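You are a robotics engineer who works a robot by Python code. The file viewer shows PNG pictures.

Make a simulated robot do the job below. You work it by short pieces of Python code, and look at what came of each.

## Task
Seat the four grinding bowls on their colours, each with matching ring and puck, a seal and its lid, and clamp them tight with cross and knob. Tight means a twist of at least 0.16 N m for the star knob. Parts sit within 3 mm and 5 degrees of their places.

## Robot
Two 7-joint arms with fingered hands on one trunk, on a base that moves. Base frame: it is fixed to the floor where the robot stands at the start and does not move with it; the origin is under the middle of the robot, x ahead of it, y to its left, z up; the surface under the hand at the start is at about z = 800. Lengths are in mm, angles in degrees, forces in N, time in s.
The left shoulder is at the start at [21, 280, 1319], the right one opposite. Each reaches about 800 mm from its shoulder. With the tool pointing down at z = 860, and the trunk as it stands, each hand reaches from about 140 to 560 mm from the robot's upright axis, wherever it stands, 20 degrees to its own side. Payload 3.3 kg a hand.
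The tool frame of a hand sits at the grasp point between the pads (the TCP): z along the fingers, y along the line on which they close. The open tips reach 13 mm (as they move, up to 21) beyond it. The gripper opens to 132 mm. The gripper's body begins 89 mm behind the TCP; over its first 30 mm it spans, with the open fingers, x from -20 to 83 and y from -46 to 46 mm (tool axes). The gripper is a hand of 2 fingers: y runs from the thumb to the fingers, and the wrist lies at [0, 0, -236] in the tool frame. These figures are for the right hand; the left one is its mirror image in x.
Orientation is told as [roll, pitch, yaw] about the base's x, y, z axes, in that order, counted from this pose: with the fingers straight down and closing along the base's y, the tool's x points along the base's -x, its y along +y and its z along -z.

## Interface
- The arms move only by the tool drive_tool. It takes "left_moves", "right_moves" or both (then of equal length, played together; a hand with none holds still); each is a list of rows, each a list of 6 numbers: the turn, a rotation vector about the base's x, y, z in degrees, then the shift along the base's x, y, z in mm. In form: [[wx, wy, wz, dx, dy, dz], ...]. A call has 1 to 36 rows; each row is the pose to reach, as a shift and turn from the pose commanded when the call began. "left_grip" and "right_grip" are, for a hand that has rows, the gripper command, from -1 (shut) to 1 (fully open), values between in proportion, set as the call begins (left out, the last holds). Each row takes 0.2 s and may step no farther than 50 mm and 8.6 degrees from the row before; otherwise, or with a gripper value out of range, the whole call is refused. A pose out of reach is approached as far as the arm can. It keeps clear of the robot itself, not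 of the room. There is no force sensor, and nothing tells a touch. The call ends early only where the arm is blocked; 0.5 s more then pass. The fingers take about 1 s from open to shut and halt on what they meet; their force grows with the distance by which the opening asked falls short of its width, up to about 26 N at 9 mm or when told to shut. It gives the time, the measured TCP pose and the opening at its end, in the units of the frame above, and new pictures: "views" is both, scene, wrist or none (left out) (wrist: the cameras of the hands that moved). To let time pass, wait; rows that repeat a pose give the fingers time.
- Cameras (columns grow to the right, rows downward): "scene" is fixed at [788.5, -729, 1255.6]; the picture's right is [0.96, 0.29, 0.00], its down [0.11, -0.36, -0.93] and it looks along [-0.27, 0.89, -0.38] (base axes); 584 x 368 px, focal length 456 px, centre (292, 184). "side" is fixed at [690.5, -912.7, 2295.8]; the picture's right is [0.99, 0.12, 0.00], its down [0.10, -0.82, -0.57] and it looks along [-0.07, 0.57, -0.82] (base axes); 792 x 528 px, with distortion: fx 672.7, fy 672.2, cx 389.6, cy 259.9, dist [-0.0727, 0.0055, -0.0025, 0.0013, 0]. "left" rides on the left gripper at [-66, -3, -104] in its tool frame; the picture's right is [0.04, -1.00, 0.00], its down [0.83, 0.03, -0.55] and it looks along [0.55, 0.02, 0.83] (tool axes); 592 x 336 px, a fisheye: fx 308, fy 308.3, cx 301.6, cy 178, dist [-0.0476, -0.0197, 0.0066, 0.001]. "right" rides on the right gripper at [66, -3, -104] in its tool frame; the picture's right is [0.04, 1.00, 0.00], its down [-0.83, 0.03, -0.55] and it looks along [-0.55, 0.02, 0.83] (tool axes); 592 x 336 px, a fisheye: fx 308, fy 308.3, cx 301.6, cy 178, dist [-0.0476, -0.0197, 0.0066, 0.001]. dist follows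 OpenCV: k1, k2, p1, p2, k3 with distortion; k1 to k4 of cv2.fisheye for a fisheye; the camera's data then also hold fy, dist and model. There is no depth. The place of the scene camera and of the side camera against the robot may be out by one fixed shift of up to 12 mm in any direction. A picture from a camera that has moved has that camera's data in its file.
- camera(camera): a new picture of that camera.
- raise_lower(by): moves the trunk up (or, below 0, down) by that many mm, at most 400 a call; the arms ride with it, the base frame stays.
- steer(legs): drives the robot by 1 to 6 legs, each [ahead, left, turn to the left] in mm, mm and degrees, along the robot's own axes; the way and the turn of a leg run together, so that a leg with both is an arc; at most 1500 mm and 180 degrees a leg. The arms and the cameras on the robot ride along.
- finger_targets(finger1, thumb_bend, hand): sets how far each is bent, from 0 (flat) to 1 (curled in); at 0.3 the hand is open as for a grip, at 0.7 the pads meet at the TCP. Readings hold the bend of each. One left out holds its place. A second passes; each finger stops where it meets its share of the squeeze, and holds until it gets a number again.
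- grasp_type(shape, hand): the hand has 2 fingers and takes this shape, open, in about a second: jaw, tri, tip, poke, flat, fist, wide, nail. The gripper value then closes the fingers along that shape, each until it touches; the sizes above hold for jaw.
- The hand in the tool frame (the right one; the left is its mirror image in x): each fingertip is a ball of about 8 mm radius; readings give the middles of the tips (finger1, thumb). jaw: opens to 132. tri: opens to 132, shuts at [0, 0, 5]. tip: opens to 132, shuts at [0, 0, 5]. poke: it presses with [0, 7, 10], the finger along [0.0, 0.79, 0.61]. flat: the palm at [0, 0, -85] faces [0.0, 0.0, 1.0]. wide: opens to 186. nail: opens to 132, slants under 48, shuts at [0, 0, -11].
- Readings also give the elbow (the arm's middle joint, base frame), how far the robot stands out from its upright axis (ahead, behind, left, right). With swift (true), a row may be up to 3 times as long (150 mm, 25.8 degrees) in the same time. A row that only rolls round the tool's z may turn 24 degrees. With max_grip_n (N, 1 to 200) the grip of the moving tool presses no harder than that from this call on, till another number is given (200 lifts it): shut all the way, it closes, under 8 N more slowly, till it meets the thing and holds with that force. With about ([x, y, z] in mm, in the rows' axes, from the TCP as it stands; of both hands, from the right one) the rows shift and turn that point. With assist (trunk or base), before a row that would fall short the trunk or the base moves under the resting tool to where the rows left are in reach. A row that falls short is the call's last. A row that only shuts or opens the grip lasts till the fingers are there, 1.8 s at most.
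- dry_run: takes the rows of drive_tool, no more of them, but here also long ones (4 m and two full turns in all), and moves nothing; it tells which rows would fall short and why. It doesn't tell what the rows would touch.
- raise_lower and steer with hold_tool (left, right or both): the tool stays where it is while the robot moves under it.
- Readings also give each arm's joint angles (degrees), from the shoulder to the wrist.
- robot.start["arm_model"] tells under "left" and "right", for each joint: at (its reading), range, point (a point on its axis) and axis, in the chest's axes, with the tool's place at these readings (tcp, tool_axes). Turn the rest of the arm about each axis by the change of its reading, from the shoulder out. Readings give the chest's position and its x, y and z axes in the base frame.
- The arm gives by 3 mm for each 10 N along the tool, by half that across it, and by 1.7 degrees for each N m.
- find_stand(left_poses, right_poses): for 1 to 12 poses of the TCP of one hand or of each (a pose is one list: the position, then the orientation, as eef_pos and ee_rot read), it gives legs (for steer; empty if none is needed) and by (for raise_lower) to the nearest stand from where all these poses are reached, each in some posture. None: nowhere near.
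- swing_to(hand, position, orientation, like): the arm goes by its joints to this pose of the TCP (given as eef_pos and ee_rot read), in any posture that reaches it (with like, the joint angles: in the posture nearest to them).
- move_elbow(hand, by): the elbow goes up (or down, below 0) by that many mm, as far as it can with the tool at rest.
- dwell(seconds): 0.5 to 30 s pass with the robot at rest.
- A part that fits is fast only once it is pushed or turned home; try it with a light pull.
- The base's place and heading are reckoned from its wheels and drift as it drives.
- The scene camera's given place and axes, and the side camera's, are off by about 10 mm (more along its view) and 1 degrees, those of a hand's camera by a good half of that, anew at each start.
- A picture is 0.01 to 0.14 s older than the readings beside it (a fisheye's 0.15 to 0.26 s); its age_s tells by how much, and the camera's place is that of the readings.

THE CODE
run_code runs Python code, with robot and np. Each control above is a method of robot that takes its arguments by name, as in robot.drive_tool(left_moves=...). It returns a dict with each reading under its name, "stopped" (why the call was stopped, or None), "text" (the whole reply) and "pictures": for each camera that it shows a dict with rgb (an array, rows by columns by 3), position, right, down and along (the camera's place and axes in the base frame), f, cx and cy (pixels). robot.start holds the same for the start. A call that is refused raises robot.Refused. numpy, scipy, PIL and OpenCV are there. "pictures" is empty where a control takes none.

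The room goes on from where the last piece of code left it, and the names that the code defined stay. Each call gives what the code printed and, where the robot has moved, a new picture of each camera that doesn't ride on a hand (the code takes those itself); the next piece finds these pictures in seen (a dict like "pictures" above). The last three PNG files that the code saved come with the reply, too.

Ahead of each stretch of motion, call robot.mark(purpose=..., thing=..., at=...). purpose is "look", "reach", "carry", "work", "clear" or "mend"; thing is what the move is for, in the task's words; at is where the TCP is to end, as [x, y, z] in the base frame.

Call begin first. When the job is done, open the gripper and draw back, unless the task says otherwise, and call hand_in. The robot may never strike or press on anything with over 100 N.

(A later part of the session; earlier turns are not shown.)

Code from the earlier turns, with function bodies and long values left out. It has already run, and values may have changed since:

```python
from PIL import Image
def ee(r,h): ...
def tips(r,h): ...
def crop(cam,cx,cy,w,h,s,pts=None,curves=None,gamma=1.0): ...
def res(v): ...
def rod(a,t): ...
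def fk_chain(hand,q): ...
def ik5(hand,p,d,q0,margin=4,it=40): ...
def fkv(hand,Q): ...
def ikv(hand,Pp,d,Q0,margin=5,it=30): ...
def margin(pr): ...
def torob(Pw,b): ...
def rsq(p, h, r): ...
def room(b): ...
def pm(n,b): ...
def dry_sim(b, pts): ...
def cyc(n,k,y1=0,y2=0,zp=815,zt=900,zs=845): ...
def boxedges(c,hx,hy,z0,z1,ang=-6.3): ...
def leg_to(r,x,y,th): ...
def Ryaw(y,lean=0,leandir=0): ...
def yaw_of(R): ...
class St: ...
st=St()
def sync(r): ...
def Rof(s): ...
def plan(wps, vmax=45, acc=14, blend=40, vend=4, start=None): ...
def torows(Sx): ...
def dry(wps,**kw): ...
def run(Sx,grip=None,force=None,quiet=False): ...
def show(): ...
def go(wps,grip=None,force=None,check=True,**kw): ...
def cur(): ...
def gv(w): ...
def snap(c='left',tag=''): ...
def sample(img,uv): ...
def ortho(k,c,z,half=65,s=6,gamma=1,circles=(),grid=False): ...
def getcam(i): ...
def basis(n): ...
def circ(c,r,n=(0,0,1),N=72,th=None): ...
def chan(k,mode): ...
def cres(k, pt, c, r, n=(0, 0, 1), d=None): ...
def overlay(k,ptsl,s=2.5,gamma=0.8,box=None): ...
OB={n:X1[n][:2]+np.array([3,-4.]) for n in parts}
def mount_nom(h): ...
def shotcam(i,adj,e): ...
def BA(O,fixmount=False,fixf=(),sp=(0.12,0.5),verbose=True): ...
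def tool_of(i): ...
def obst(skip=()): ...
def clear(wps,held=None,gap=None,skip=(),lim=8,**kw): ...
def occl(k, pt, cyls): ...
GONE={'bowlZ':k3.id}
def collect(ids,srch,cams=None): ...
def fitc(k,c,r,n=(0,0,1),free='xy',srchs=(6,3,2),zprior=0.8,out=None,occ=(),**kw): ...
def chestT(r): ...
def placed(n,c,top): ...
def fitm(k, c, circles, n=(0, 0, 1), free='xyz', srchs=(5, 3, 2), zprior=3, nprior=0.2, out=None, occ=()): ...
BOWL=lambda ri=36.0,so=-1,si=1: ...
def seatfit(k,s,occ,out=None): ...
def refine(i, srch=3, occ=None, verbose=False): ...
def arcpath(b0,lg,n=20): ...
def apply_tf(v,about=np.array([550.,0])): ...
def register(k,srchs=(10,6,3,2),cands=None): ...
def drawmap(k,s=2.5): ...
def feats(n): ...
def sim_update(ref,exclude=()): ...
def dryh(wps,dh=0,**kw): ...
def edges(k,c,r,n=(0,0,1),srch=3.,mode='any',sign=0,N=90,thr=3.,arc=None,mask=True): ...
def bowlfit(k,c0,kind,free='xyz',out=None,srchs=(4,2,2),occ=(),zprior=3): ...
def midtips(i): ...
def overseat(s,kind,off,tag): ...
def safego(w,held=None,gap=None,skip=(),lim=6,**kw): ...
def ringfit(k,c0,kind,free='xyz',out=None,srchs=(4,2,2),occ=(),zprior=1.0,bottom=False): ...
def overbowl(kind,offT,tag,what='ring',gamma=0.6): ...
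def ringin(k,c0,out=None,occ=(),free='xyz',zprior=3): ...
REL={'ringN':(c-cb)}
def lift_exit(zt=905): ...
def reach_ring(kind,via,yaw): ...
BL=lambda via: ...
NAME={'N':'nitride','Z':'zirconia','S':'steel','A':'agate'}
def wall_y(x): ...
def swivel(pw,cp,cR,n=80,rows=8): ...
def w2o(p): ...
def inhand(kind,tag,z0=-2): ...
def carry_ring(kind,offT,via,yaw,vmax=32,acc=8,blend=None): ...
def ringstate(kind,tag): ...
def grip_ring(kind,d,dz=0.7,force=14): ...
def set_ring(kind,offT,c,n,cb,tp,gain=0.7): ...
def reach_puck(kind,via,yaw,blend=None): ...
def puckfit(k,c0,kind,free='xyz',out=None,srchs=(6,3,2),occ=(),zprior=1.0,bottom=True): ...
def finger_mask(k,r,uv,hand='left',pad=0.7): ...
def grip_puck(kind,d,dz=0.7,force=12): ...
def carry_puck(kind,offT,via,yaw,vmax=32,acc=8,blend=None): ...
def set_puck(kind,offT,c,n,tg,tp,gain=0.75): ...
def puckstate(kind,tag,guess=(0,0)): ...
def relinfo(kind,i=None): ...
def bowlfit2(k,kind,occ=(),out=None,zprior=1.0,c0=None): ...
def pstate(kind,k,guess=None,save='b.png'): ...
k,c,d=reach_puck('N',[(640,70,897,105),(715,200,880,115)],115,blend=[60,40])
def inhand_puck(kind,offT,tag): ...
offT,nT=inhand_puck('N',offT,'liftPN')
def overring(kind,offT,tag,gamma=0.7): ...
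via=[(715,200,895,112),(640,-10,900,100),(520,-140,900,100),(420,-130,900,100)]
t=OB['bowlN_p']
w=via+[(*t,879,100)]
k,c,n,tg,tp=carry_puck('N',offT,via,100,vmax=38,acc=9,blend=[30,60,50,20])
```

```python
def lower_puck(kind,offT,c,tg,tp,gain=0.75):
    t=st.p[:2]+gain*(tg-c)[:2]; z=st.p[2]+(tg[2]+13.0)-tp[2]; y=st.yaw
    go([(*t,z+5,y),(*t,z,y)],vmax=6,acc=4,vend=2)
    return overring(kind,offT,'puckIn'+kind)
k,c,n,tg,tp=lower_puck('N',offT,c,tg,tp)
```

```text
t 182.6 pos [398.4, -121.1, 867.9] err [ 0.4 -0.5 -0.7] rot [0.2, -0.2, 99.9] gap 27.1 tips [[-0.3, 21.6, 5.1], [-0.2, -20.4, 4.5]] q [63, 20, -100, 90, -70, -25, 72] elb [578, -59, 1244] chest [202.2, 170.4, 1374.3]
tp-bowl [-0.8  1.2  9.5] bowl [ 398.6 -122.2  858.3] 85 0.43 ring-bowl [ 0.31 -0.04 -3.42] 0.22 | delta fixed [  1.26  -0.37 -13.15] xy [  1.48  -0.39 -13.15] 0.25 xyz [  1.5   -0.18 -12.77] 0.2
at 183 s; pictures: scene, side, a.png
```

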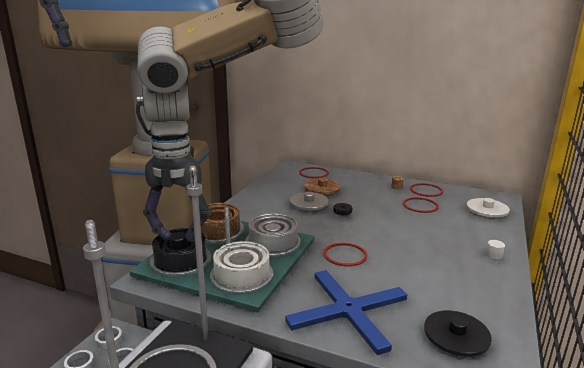

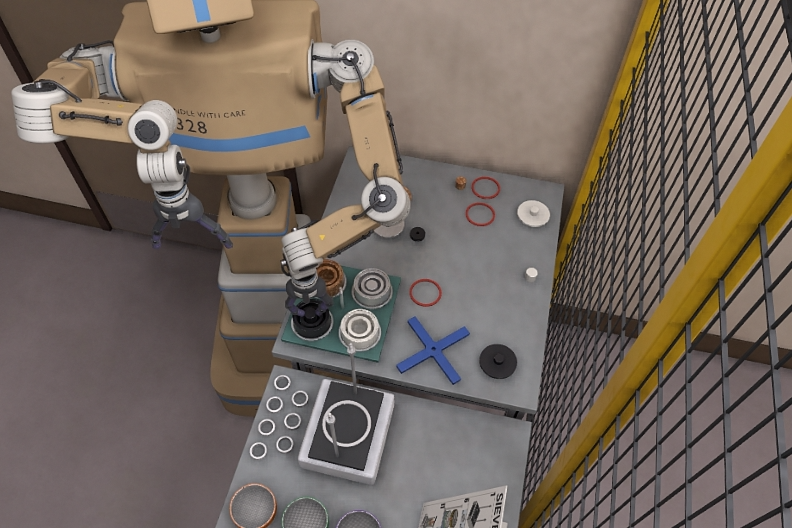

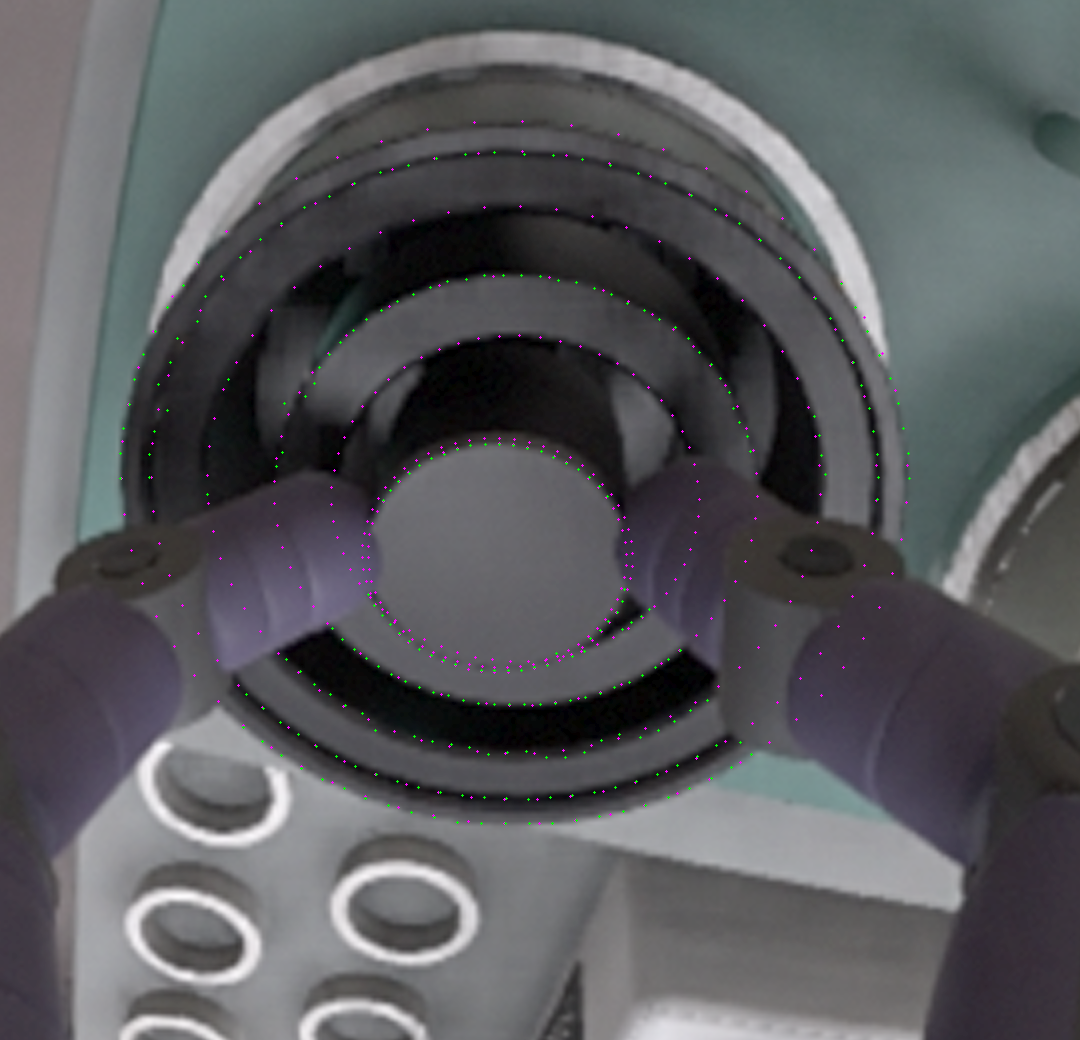

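```python
run([cur()+[1.1,-0.3,-0.4,0,0,0]])
k,c,n,tg,tp=overring('N',offT,'puckInN')
def release_puck(kind):
    robot.mark(purpose='clear',thing=NAME[kind]+' puck',at=[*st.p[:2],895])
    run([cur()],grip=gv(32))
    pstate(kind,snap(tag='puckRel'+kind))
if np.linalg.norm((tg-c)[:2])<1.1: release_puck('N')
```

```text
t 183.2 pos [397.6, -119.9, 867.3] err [-1.5  1.  -0.9] rot [0.2, -0.2, 99.9] gap 27.1 tips [[-0.3, 21.6, 5.1], [-0.2, -20.4, 4.5]] q [63, 20, -100, 90, -70, -25, 71] elb [578, -58, 1240] chest [202.2, 170.5, 1374.3]
tp-bowl [ 0.2  1.1 10.2] bowl [ 399.  -121.3  857.5] 85 0.44 ring-bowl [ 0.37 -0.09 -3.46] 0.25 | delta fixed [  0.28  -0.26 -13.87] xy [  0.5   -0.27 -13.87] 0.25 xyz [  0.51  -0.12 -13.6 ] 0.22
t 184.3 pos [397.6, -119.9, 867.3] err [-1.5  1.  -0.9] rot [0.2, -0.2, 99.9] gap 32.7 tips [[-0.4, 24.1, 5.0], [0.4, -24.2, 4.0]] q [63, 20, -100, 90, -70, -25, 71] elb [578, -58, 1240] chest [202.2, 170.5, 1374.3]
bowl [ 398.51 -121.08  858.02] 85 0.43 tp-bowl [0.63 0.97 9.72] ring-bowl [ 0.36 -0.13 -3.62] 0.31 puck-bowl [-0.27  2.21 -3.62] 0.33
at 184 s; pictures: scene, side, a.png, b.png
```

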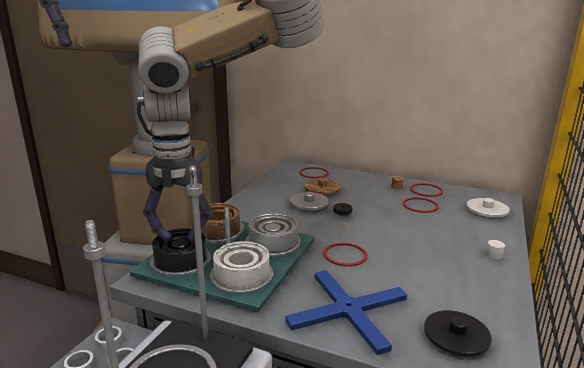

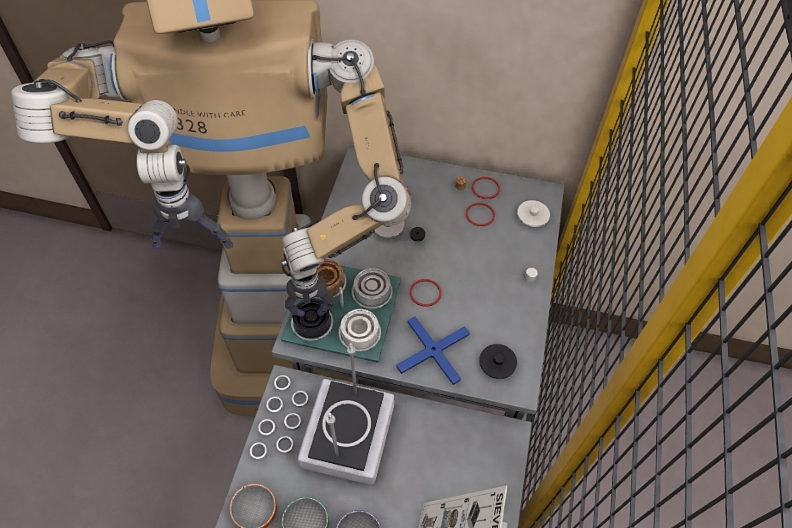

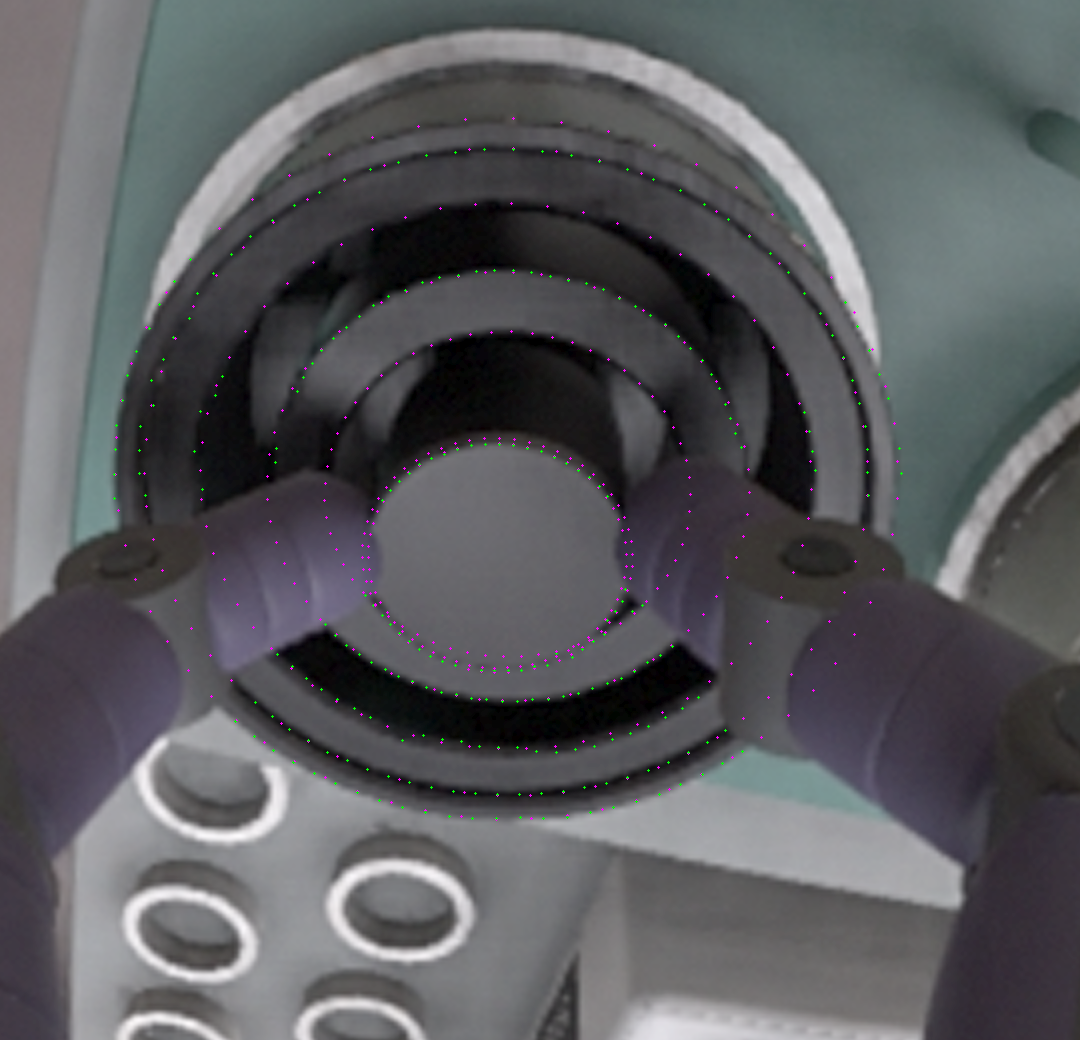

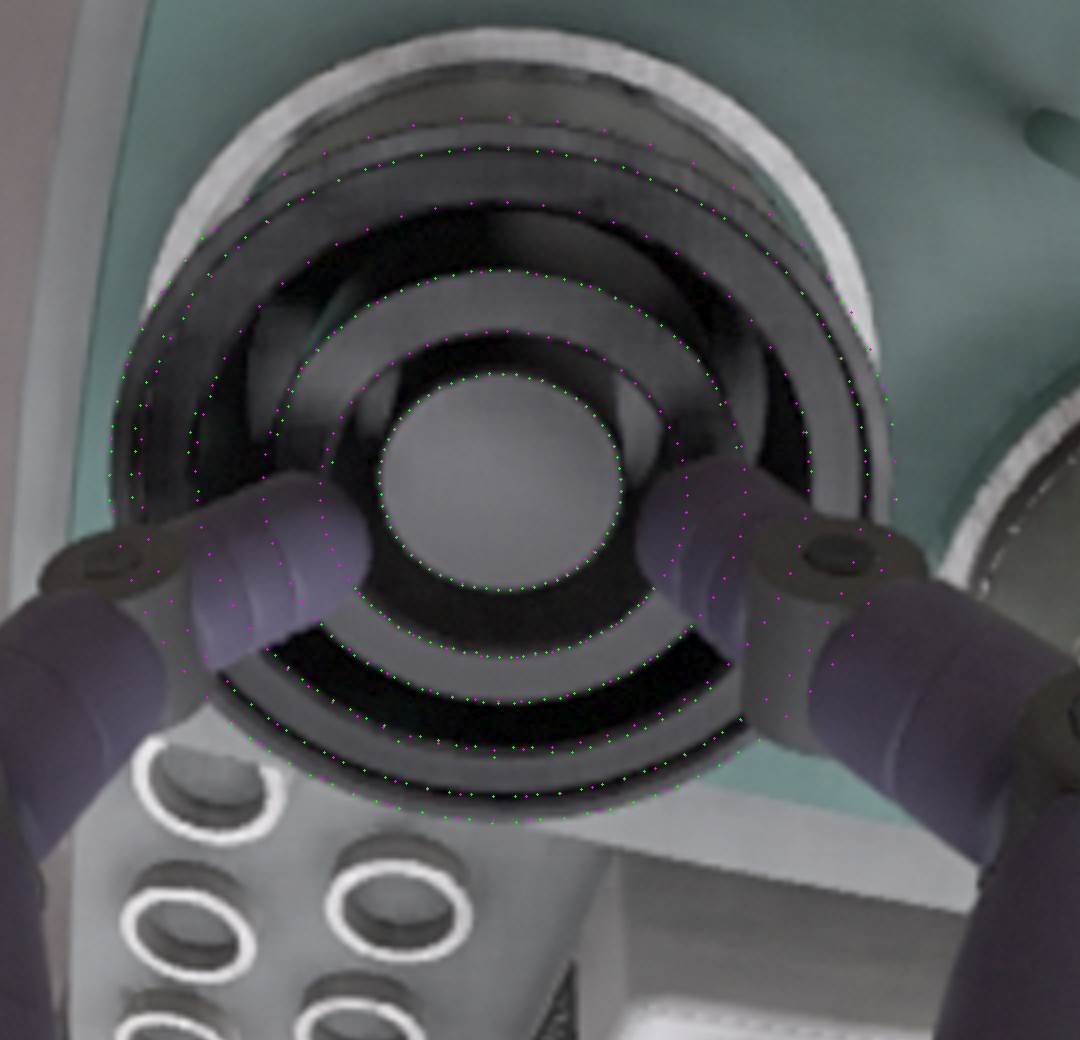

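```python
t=st.p[:2]+[-2.4,18.4]
robot.mark(purpose='mend',thing='nitride puck',at=[*t,865])
z=st.p[2]
go([(st.p[0]-0.3,st.p[1]+2,z+4,100),(*t,z+4,100),(*t,z-2.8,100)],grip=gv(0.5),vmax=6,acc=4,blend=4,vend=2)
k=snap(tag='N nudge1'); pstate('N',k,guess=np.array([-0.3,2]))
```

```text
t 185.7 pos [397.0, -102.3, 863.4] err [ 0.3  0.2 -2. ] rot [0.2, -0.2, 99.9] gap 3.8 tips [[-0.2, 10.6, 5.6], [0.0, -9.2, 4.1]] q [62, 20, -100, 93, -71, -28, 74] elb [581, -52, 1239] chest [202.3, 170.7, 1374.4]
bowl [ 398.55 -122.04  857.99] 74 0.41 tp-bowl [-1.9  19.66  7.14] ring-bowl [ 0.4   0.75 -2.85] 0.3 puck-bowl [-0.16  2.7  -2.85] 0.1
at 186 s; pictures: scene, side, b.png
```

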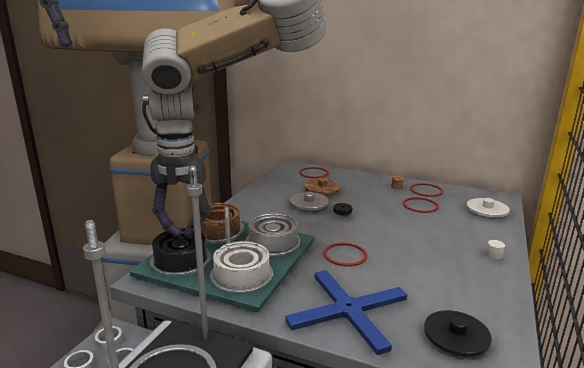

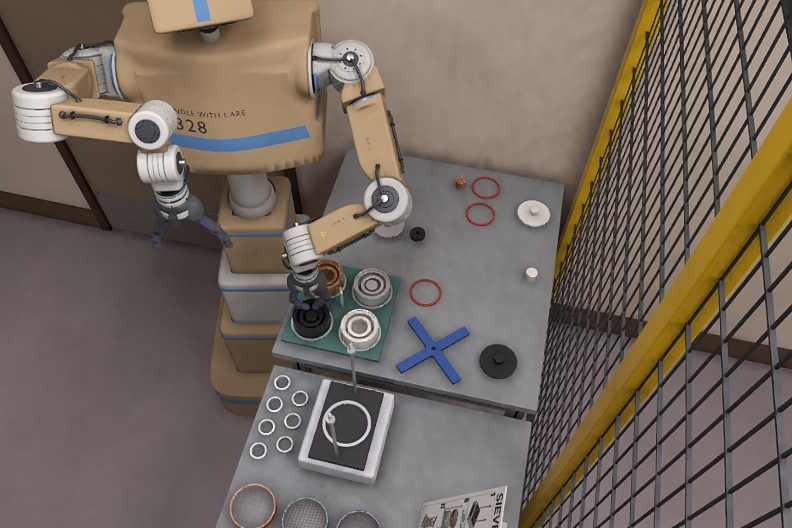

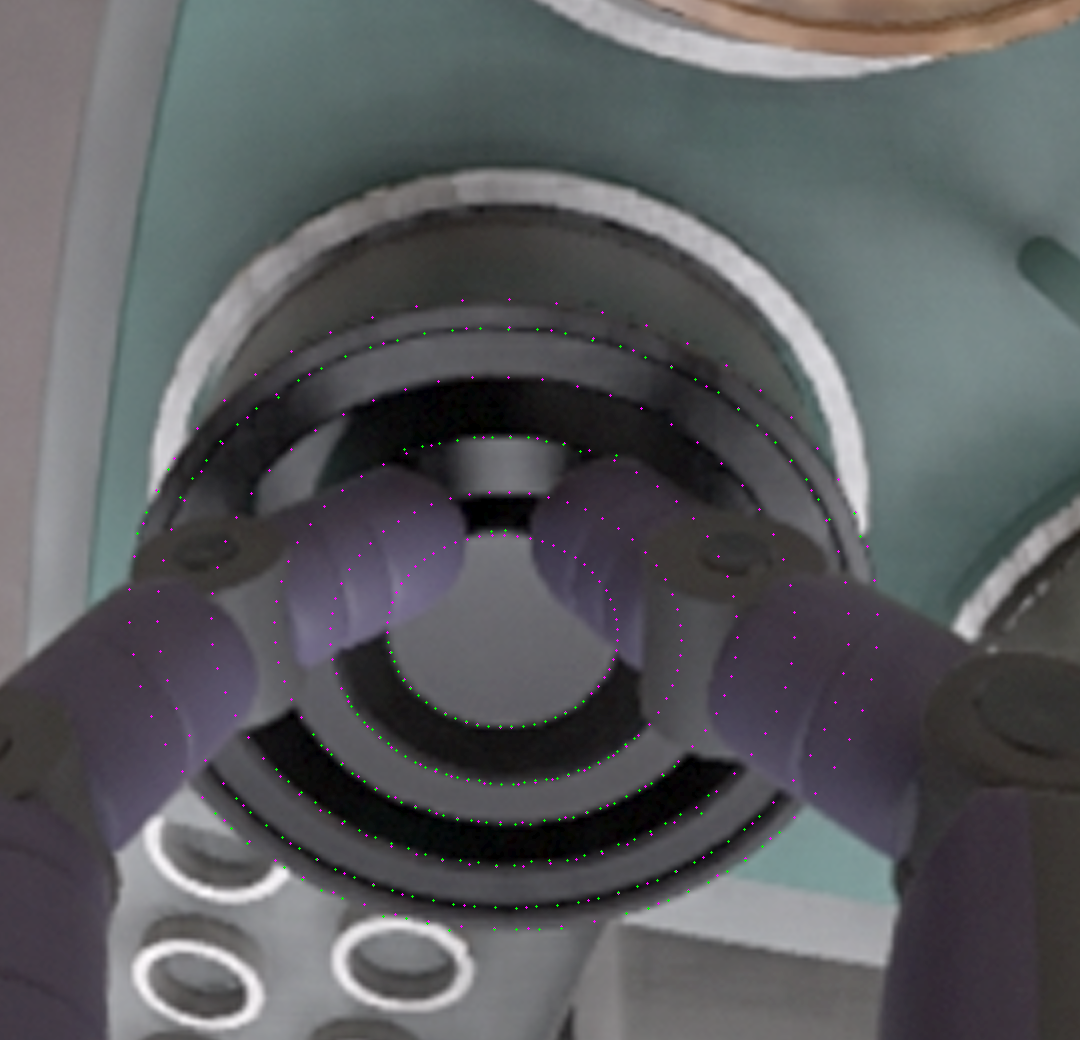

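```python
u=np.array([0.1,-0.995,0,0,0,0])
run([cur()+1.0*u,cur()+2.1*u+[0,0,-0.2,0,0,0],cur()+3.2*u+[0,0,-0.4,0,0,0]])
k=snap(tag='N nudge2'); pstate('N',k,guess=np.array([-0.3,1.5]))
```

```text
t 186.7 pos [397.5, -104.6, 864.5] err [ 0.5  1.1 -0.5] rot [0.2, -0.2, 99.9] gap 0.0 tips [[-0.2, 6.3, 4.7], [-0.5, -4.9, 4.2]] q [62, 20, -100, 93, -70, -27, 74] elb [581, -52, 1239] chest [202.0, 170.9, 1374.4]
bowl [ 399.09 -120.77  858.56] 66 0.47 tp-bowl [-1.84 17.59  7.04] ring-bowl [ 0.65 -0.07 -3.63] 0.3 puck-bowl [ 1.19  0.9  -3.63] 0.09
at 187 s; pictures: scene, side, b.png
```

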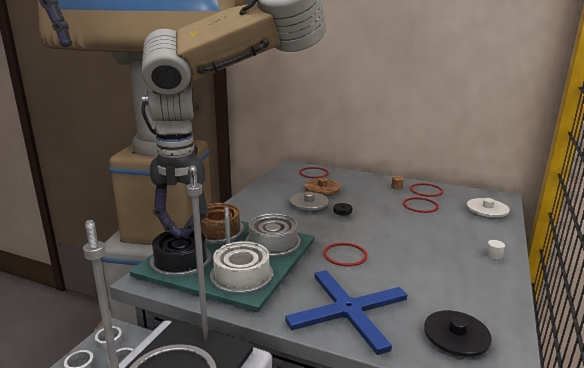

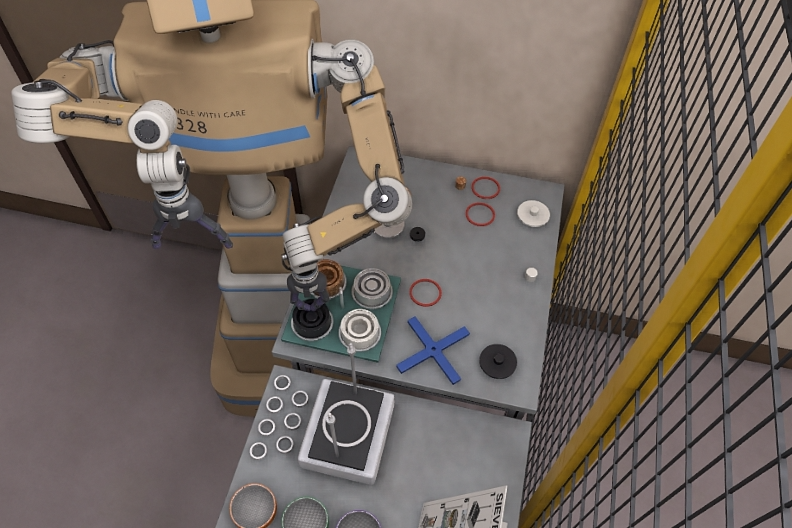

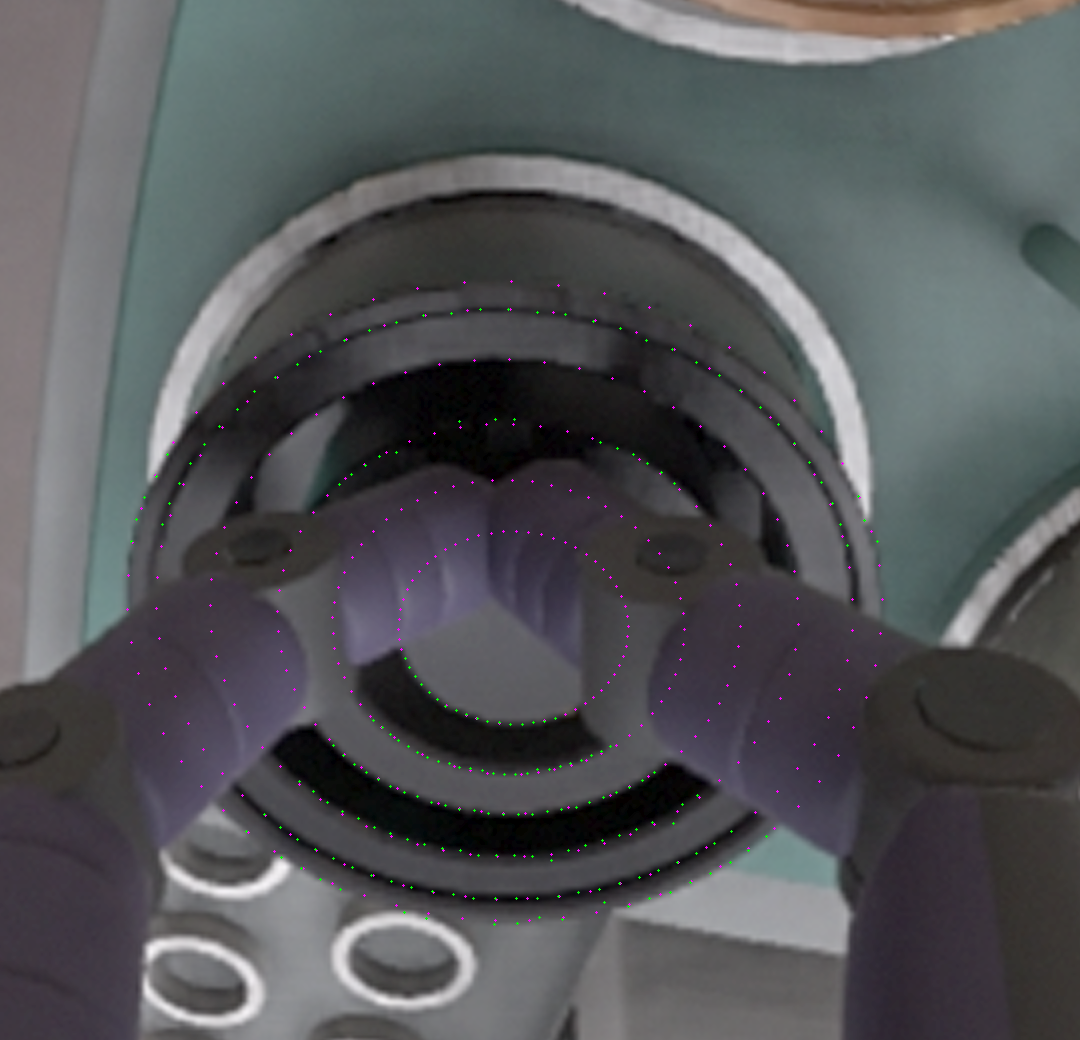

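```python
robot.mark(purpose='clear',thing='nitride puck',at=[*st.p[:2],895])
go([(*(st.p[:2]+[0,-0.4]),872,100),(*(st.p[:2]+[0,-6]),895,100)],vmax=20,acc=8,blend=3)
k=snap(tag='N done'); pstate('N',k,guess=np.array([1,0.5]))
via=[(440,-132,900,100),(520,-135,900,100),(640,-10,900,105),(735,200,890,120),(750,330,875,130)]
w=via+[(*OB['puckA'],850,130)]
print(dry(w,blend=[20,50,60,60,30]),clear(w,gap=44,skip=['puckA'],blend=[20,50,60,60,30]))
```

```text
t 187.9 pos [395.5, -108.4, 894.5] err [-1.5  3.3 -0.5] rot [0.2, -0.1, 99.9] gap 0.0 tips [[-0.2, 6.3, 4.7], [-0.5, -4.9, 4.2]] q [68, 20, -102, 98, -73, -23, 80] elb [585, -64, 1261] chest [202.2, 170.5, 1374.0]
bowl [ 397.07 -121.26  860.97] 64 0.47 tp-bowl [-1.22 11.73 34.44] ring-bowl [ 0.5  -0.1  -3.64] 0.4 puck-bowl [ 1.26  1.09 -3.64] 0.16
every row is in reach True
at 188 s; pictures: scene, side, b.png
```

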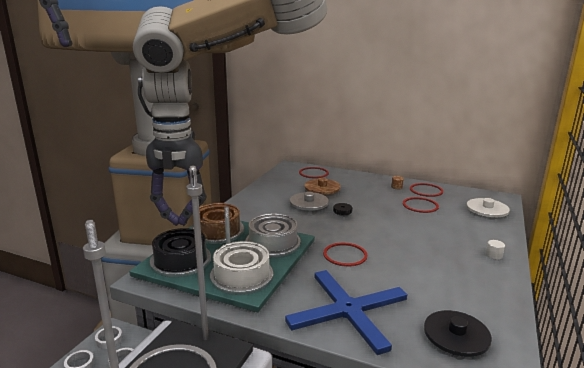

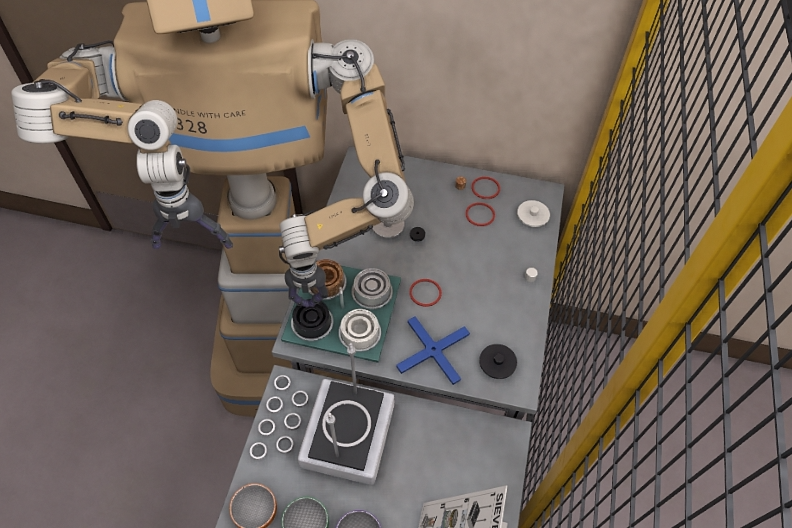

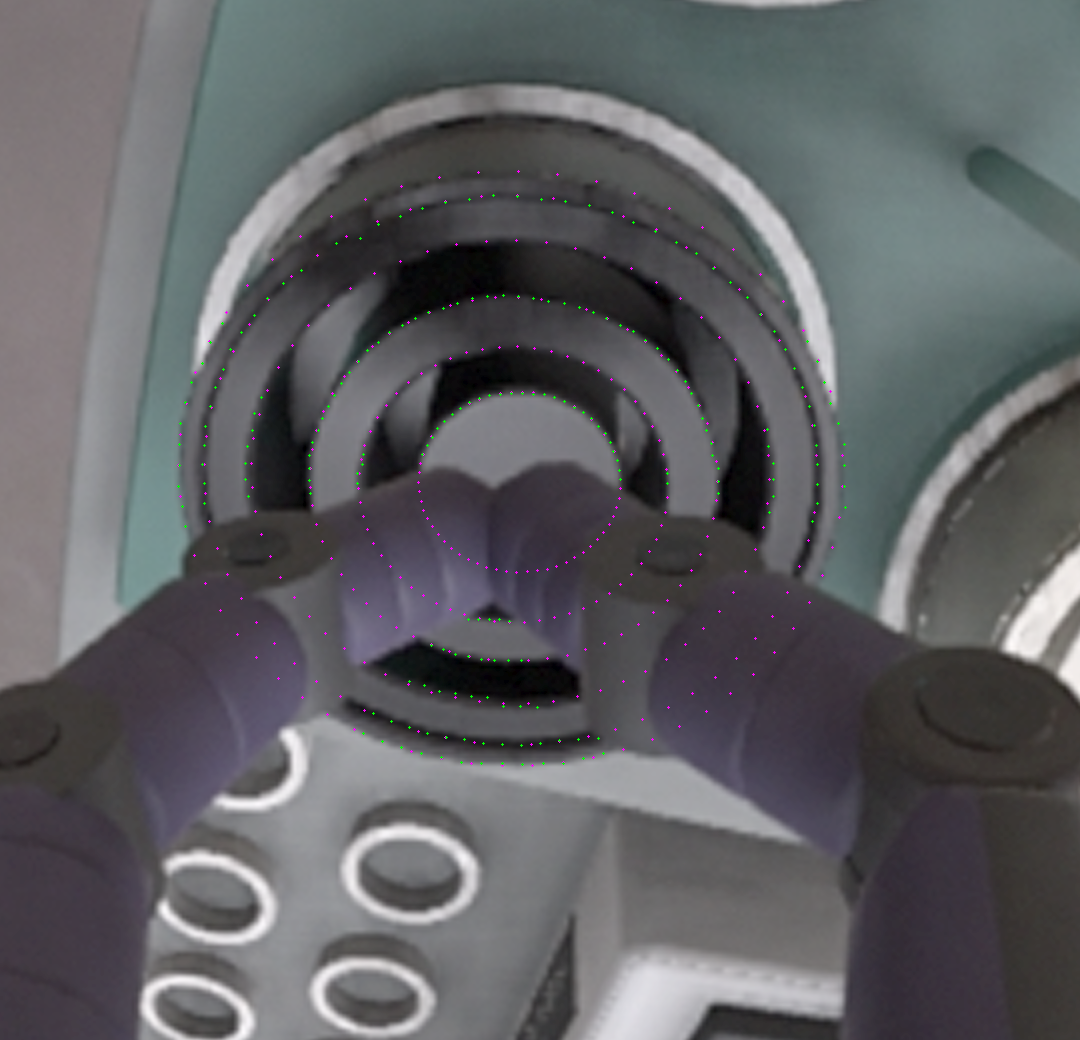

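```python
via=[(440,-100,938,100),(520,-70,938,100),(680,60,905,112),(748,330,878,138)]
bl=[25,50,80,40]
w=via+[(*OB['puckA'],850,140)]
print(dry(w,blend=bl),clear(w,gap=44,skip=['puckA'],blend=bl))
k,c,d=reach_puck('A',via,140,blend=bl)
```

```text
every row is in reach True
t 192.1 pos [754.3, 379.8, 849.5] err [ 0.8 -0.4 -0.5] rot [0.1, 0.3, 140.0] gap 41.4 tips [[-0.3, 29.5, 5.0], [-0.1, -29.0, 5.8]] q [-9, 79, -126, 85, 45, -7, 46] elb [757, 245, 1302] chest [204.1, 172.6, 1373.4]
puck [753.84 384.19 828.3 ] 0.37 d [  0.14   3.37 -21.58]
at 192 s; pictures: scene, side, a.png
```

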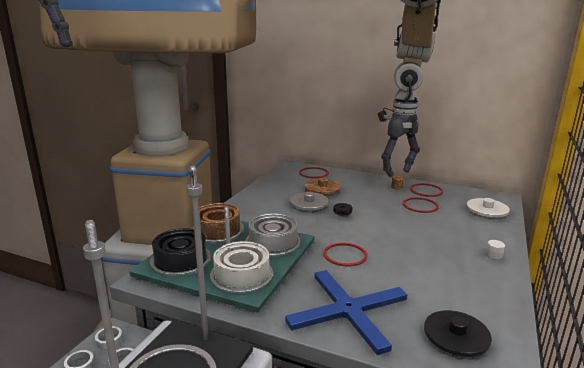

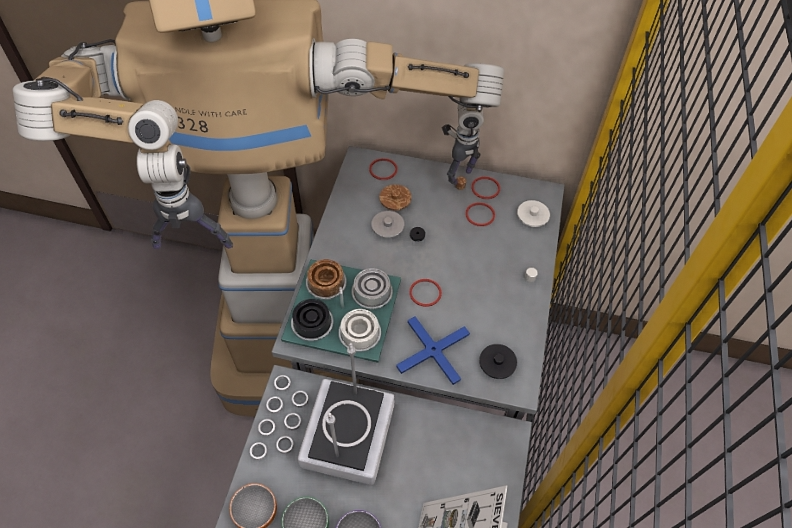

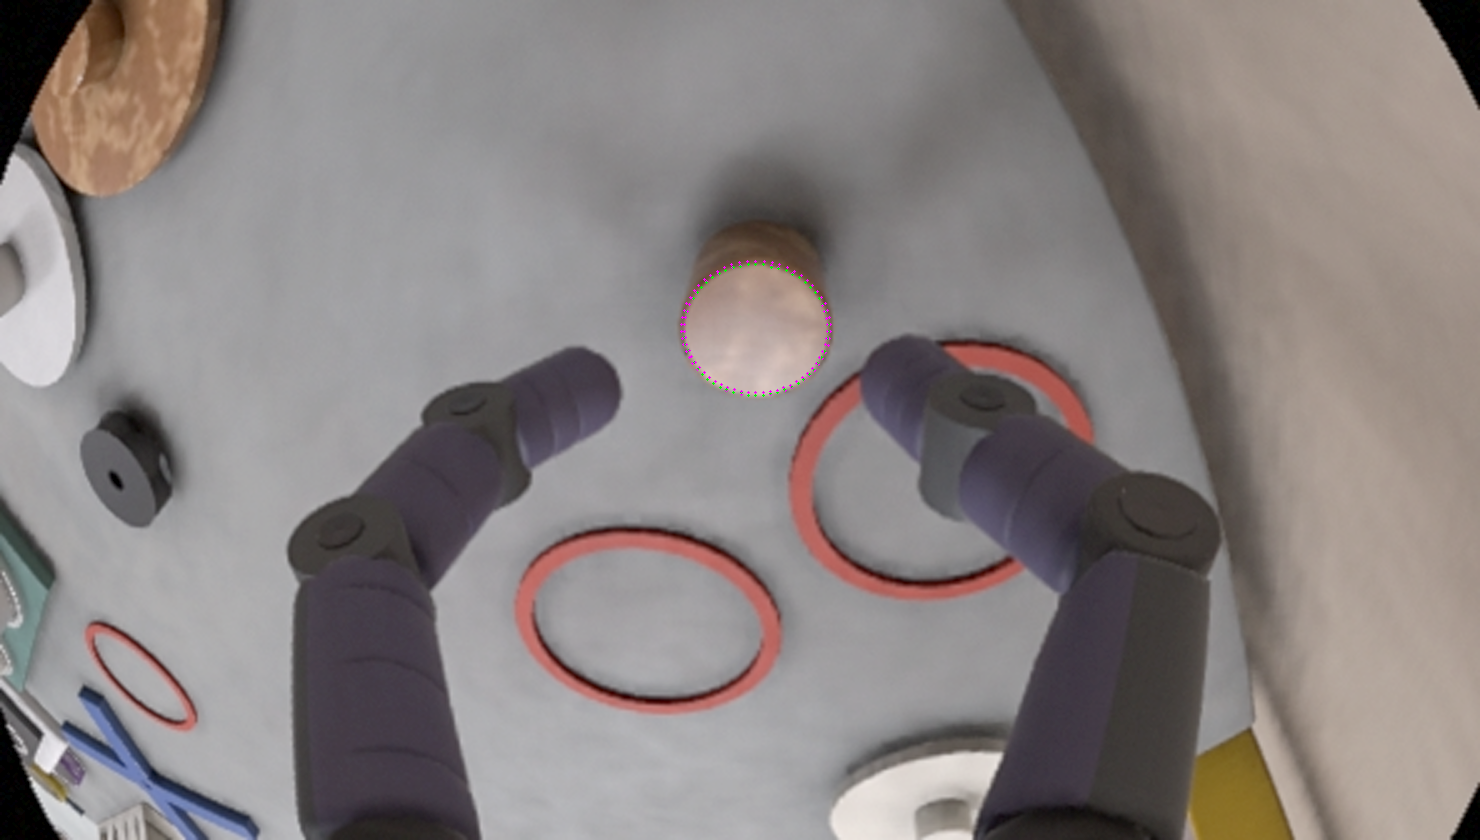

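```python
def grip_puck(kind,d,dz=1.6,force=10,gain=0.55):
    n='puck'+kind; t=st.p[:2]+gain*d[:2]; z=st.p[2]+d[2]+dz; y=st.yaw
    go([(*t,z+10,y),(*t,z,y)],vmax=10,acc=6,vend=3)
    k=snap(tag='atP'+kind); tp,tR=tool_of(k.id); out=[]
    c,nn,e=puckfit(k,[*tp[:2],828.3],kind,out=out,free='xyz',zprior=0.8,srchs=(8,4,2)); o_=tR.T@(c-tp); print('  at puck',o_.round(2),e)
    if abs(o_[0])>1.6 or abs(o_[1])>2.5 or not -1.5<o_[2]<2.4:
        assert np.linalg.norm(o_)<7
        run([cur()+[*(0.7*(c-tp)[:2]),-0.7*(o_[2]-1.2),0,0,0]])
    run([cur()],grip=-1,force=force)
    k=snap(tag='gripP'+kind); GONE[n]=k.id; del OB[n]; tp,tR=tool_of(k.id); out2=[]
    c,nn,e=puckfit(k,[*tp[:2],828.3],kind,out=out2,free='xyz',zprior=0.8,srchs=(6,3,2)); o_=tR.T@(c-tp); print('  in hand',o_.round(2),e)
    assert 18<st.r['left_finger_gap']<30
    return o_
offT=grip_puck('A',d)
robot.mark(purpose='carry',thing='agate puck',at=[*st.p[:2],850])
go([(*st.p[:2],850,st.yaw)],vmax=12,acc=4)
offT,nT=inhand_puck('A',offT,'liftPA')
```

```text
t 193.2 pos [753.8, 383.4, 830.7] err [0.3 1.4 0.7] rot [0.0, 0.3, 140.0] gap 41.4 tips [[-0.3, 29.5, 5.0], [-0.1, -29.0, 5.8]] q [-10, 75, -125, 80, 44, -7, 49] elb [752, 247, 1280] chest [204.1, 172.6, 1373.4]
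  at puck [1.99 1.   2.68] 0.41
t 193.6 pos [753.3, 380.6, 828.3] err [-0.9 -0.  -0.7] rot [0.0, 0.2, 140.0] gap 41.4 tips [[-0.3, 29.5, 5.0], [-0.1, -29.0, 5.8]] q [-9, 76, -125, 80, 44, -7, 48] elb [754, 247, 1282] chest [204.1, 172.6, 1373.4]
t 194.9 pos [753.4, 380.4, 828.1] err [-0.8 -0.2 -0.9] rot [0.0, 0.2, 140.0] gap 27.2 tips [[-0.4, 21.4, 5.0], [-0.3, -21.1, 4.2]] q [-9, 76, -125, 80, 44, -7, 48] elb [754, 247, 1282] chest [204.2, 172.7, 1373.4]
  in hand [0.2  0.08 0.95] 0.37
t 196.1 pos [753.6, 382.8, 850.9] err [-0.6  2.2  0.9] rot [-0.1, 0.2, 140.0] gap 27.2 tips [[-0.4, 21.4, 5.0], [0.1, -21.2, 3.8]] q [-10, 79, -126, 85, 45, -7, 46] elb [760, 247, 1304] chest [204.2, 172.6, 1373.4]
in hand [0.18 0.17 0.49] [-0.004 -0.007  1.   ] 0.31
at 196 s; pictures: scene, side, a.png
```

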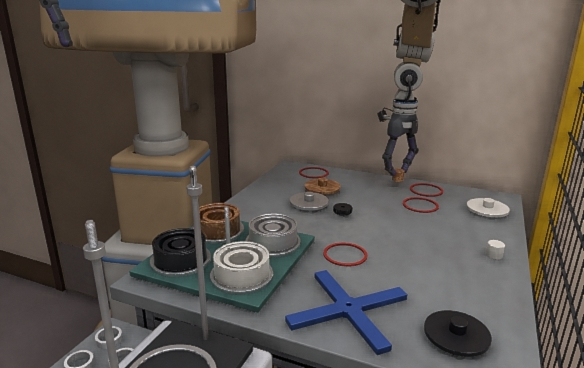

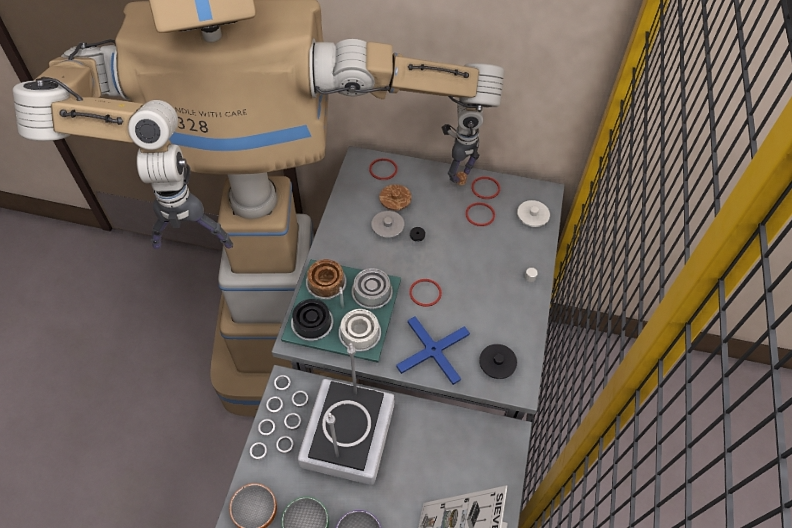

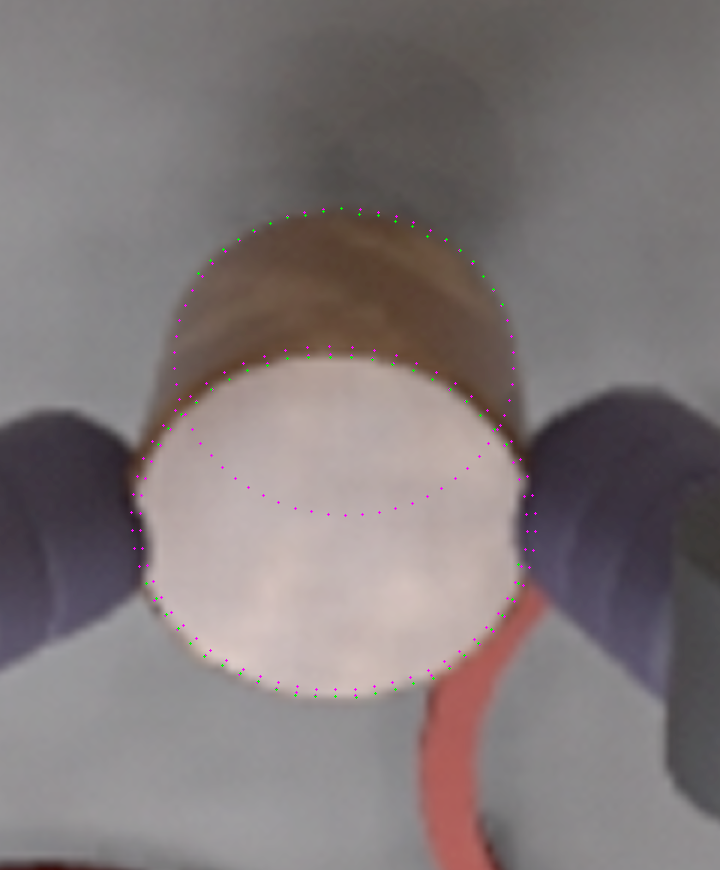

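```python
via=[(740,290,895,130),(665,60,900,108),(540,-2,900,100),(435,0,900,100)]
k,c,n,tg,tp=carry_puck('A',offT,via,100,vmax=38,acc=9,blend=[30,70,50,20])
HED=np.array([0.15,-1.0,0])
k,c,n,tg,tp=lower_puck('A',offT,c,tg+HED,tp,gain=0.5)
```

```text
t 201.0 pos [415.7, 1.2, 879.7] err [-0.2 -0.   0.7] rot [0.0, 0.0, 100.1] gap 27.2 tips [[-0.4, 21.4, 5.0], [0.1, -21.2, 3.8]] q [58, 27, -106, 118, -76, -39, 95] elb [610, -29, 1226] chest [202.0, 170.9, 1375.0]
tp-bowl [ 1.  -0.4 20. ] bowl [415.7   1.9 859.1] 71 0.64 ring-bowl [ 1.46 -0.02 -3.56] 0.45 | delta fixed [ -0.46   0.62 -23.06] xy [  0.09   0.45 -23.06] 0.37 xyz [-2.000e-02 -2.300e-01 -2.441e+01] 0.23
t 201.9 pos [416.0, 1.4, 868.3] err [ 0.1  0.4 -0.1] rot [0.0, 0.0, 100.1] gap 27.2 tips [[-0.4, 21.4, 5.0], [0.1, -21.2, 3.8]] q [60, 26, -111, 116, -71, -39, 93] elb [609, -35, 1232] chest [201.8, 170.8, 1374.9]
tp-bowl [ 0.7  0.9 12.3] bowl [4.150e+02 7.000e-01 8.566e+02] 66 0.62 ring-bowl [ 1.44  0.15 -3.23] 0.3 | delta fixed [ -0.15  -0.69 -15.05] xy [  0.31  -0.94 -15.05] 0.54 xyz [  0.39  -1.59 -16.48] 0.3
at 202 s; pictures: scene, side, a.png
```

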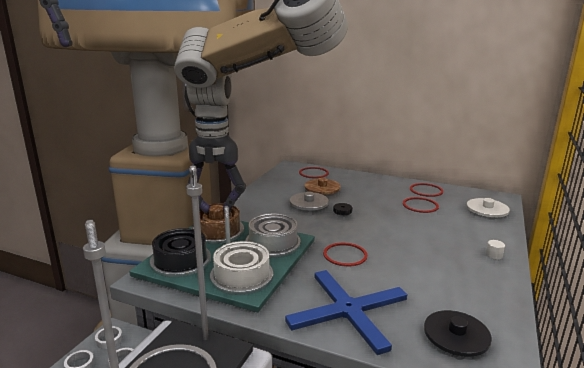

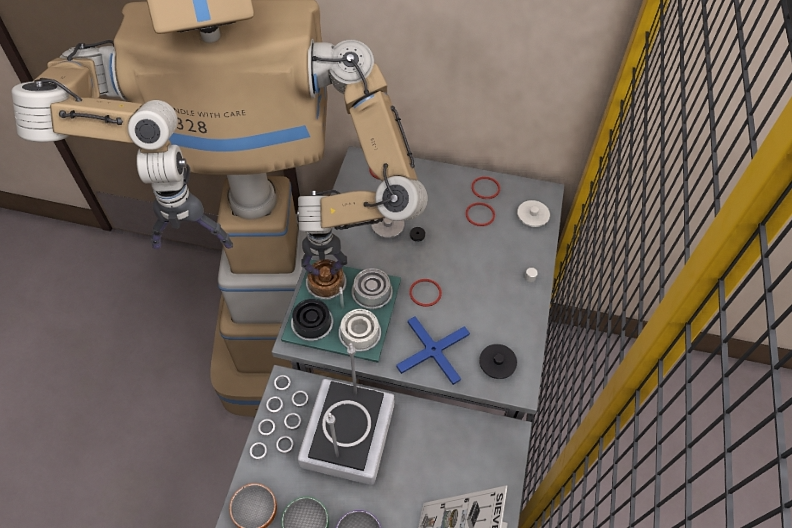

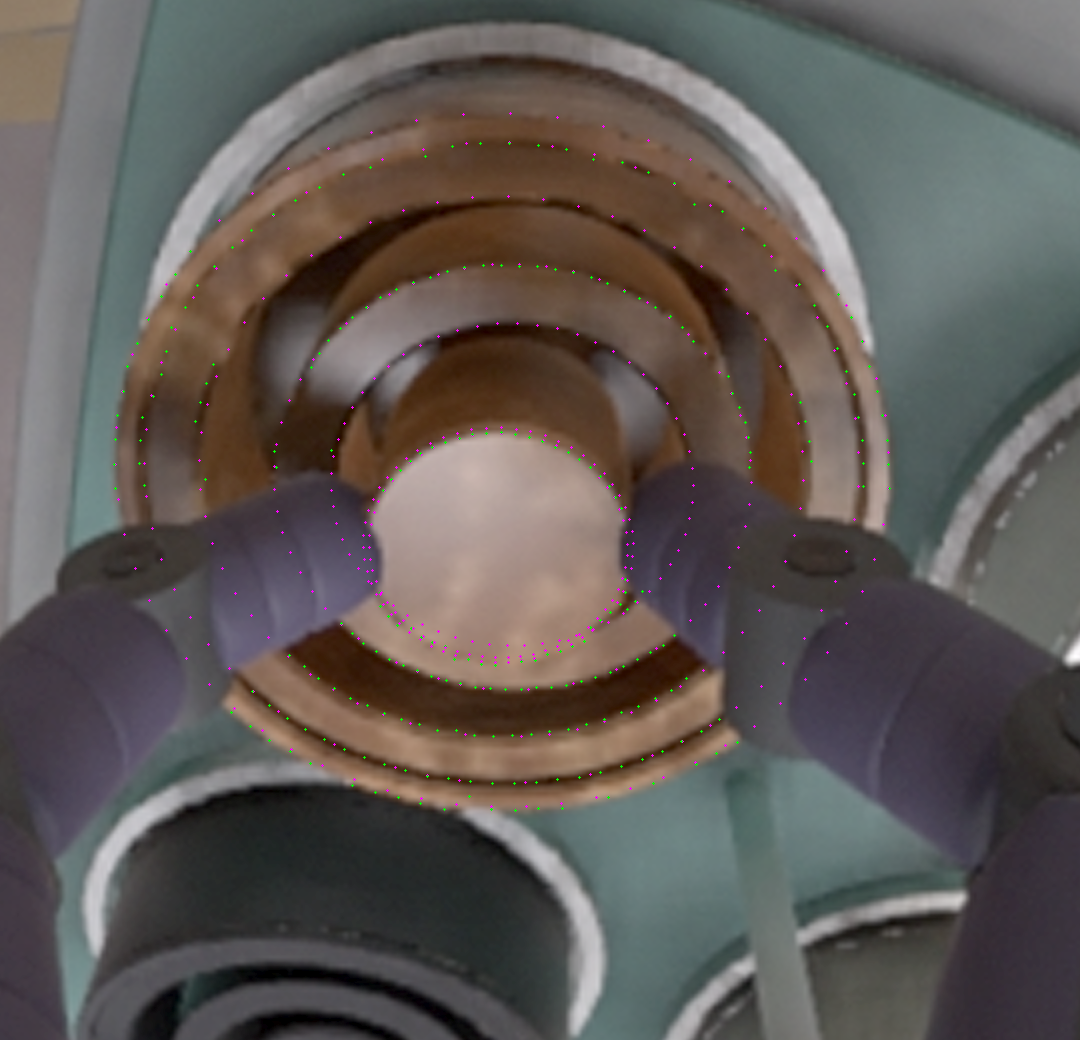

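```python
run([cur()+[0.2,-1.6,-1.4,0,0,0]])
k,c,n,tg,tp=overring('A',offT,'puckInA')
```

```text
t 202.4 pos [416.3, -0.3, 867.1] err [0.2 0.3 0.1] rot [0.0, -0.1, 100.1] gap 27.2 tips [[-0.4, 21.4, 5.0], [0.1, -21.2, 3.8]] q [60, 26, -111, 116, -70, -39, 92] elb [609, -35, 1232] chest [201.8, 170.8, 1374.9]
tp-bowl [ 0.2  0.2 10.3] bowl [416.3  -1.  857.3] 67 0.65 ring-bowl [ 1.34  0.   -3.47] 0.29 | delta fixed [ 3.500e-01  1.000e-02 -1.329e+01] xy [  0.77  -0.22 -13.29] 0.47 xyz [  0.89  -0.84 -14.63] 0.28
at 202 s; pictures: scene, side, a.png
```

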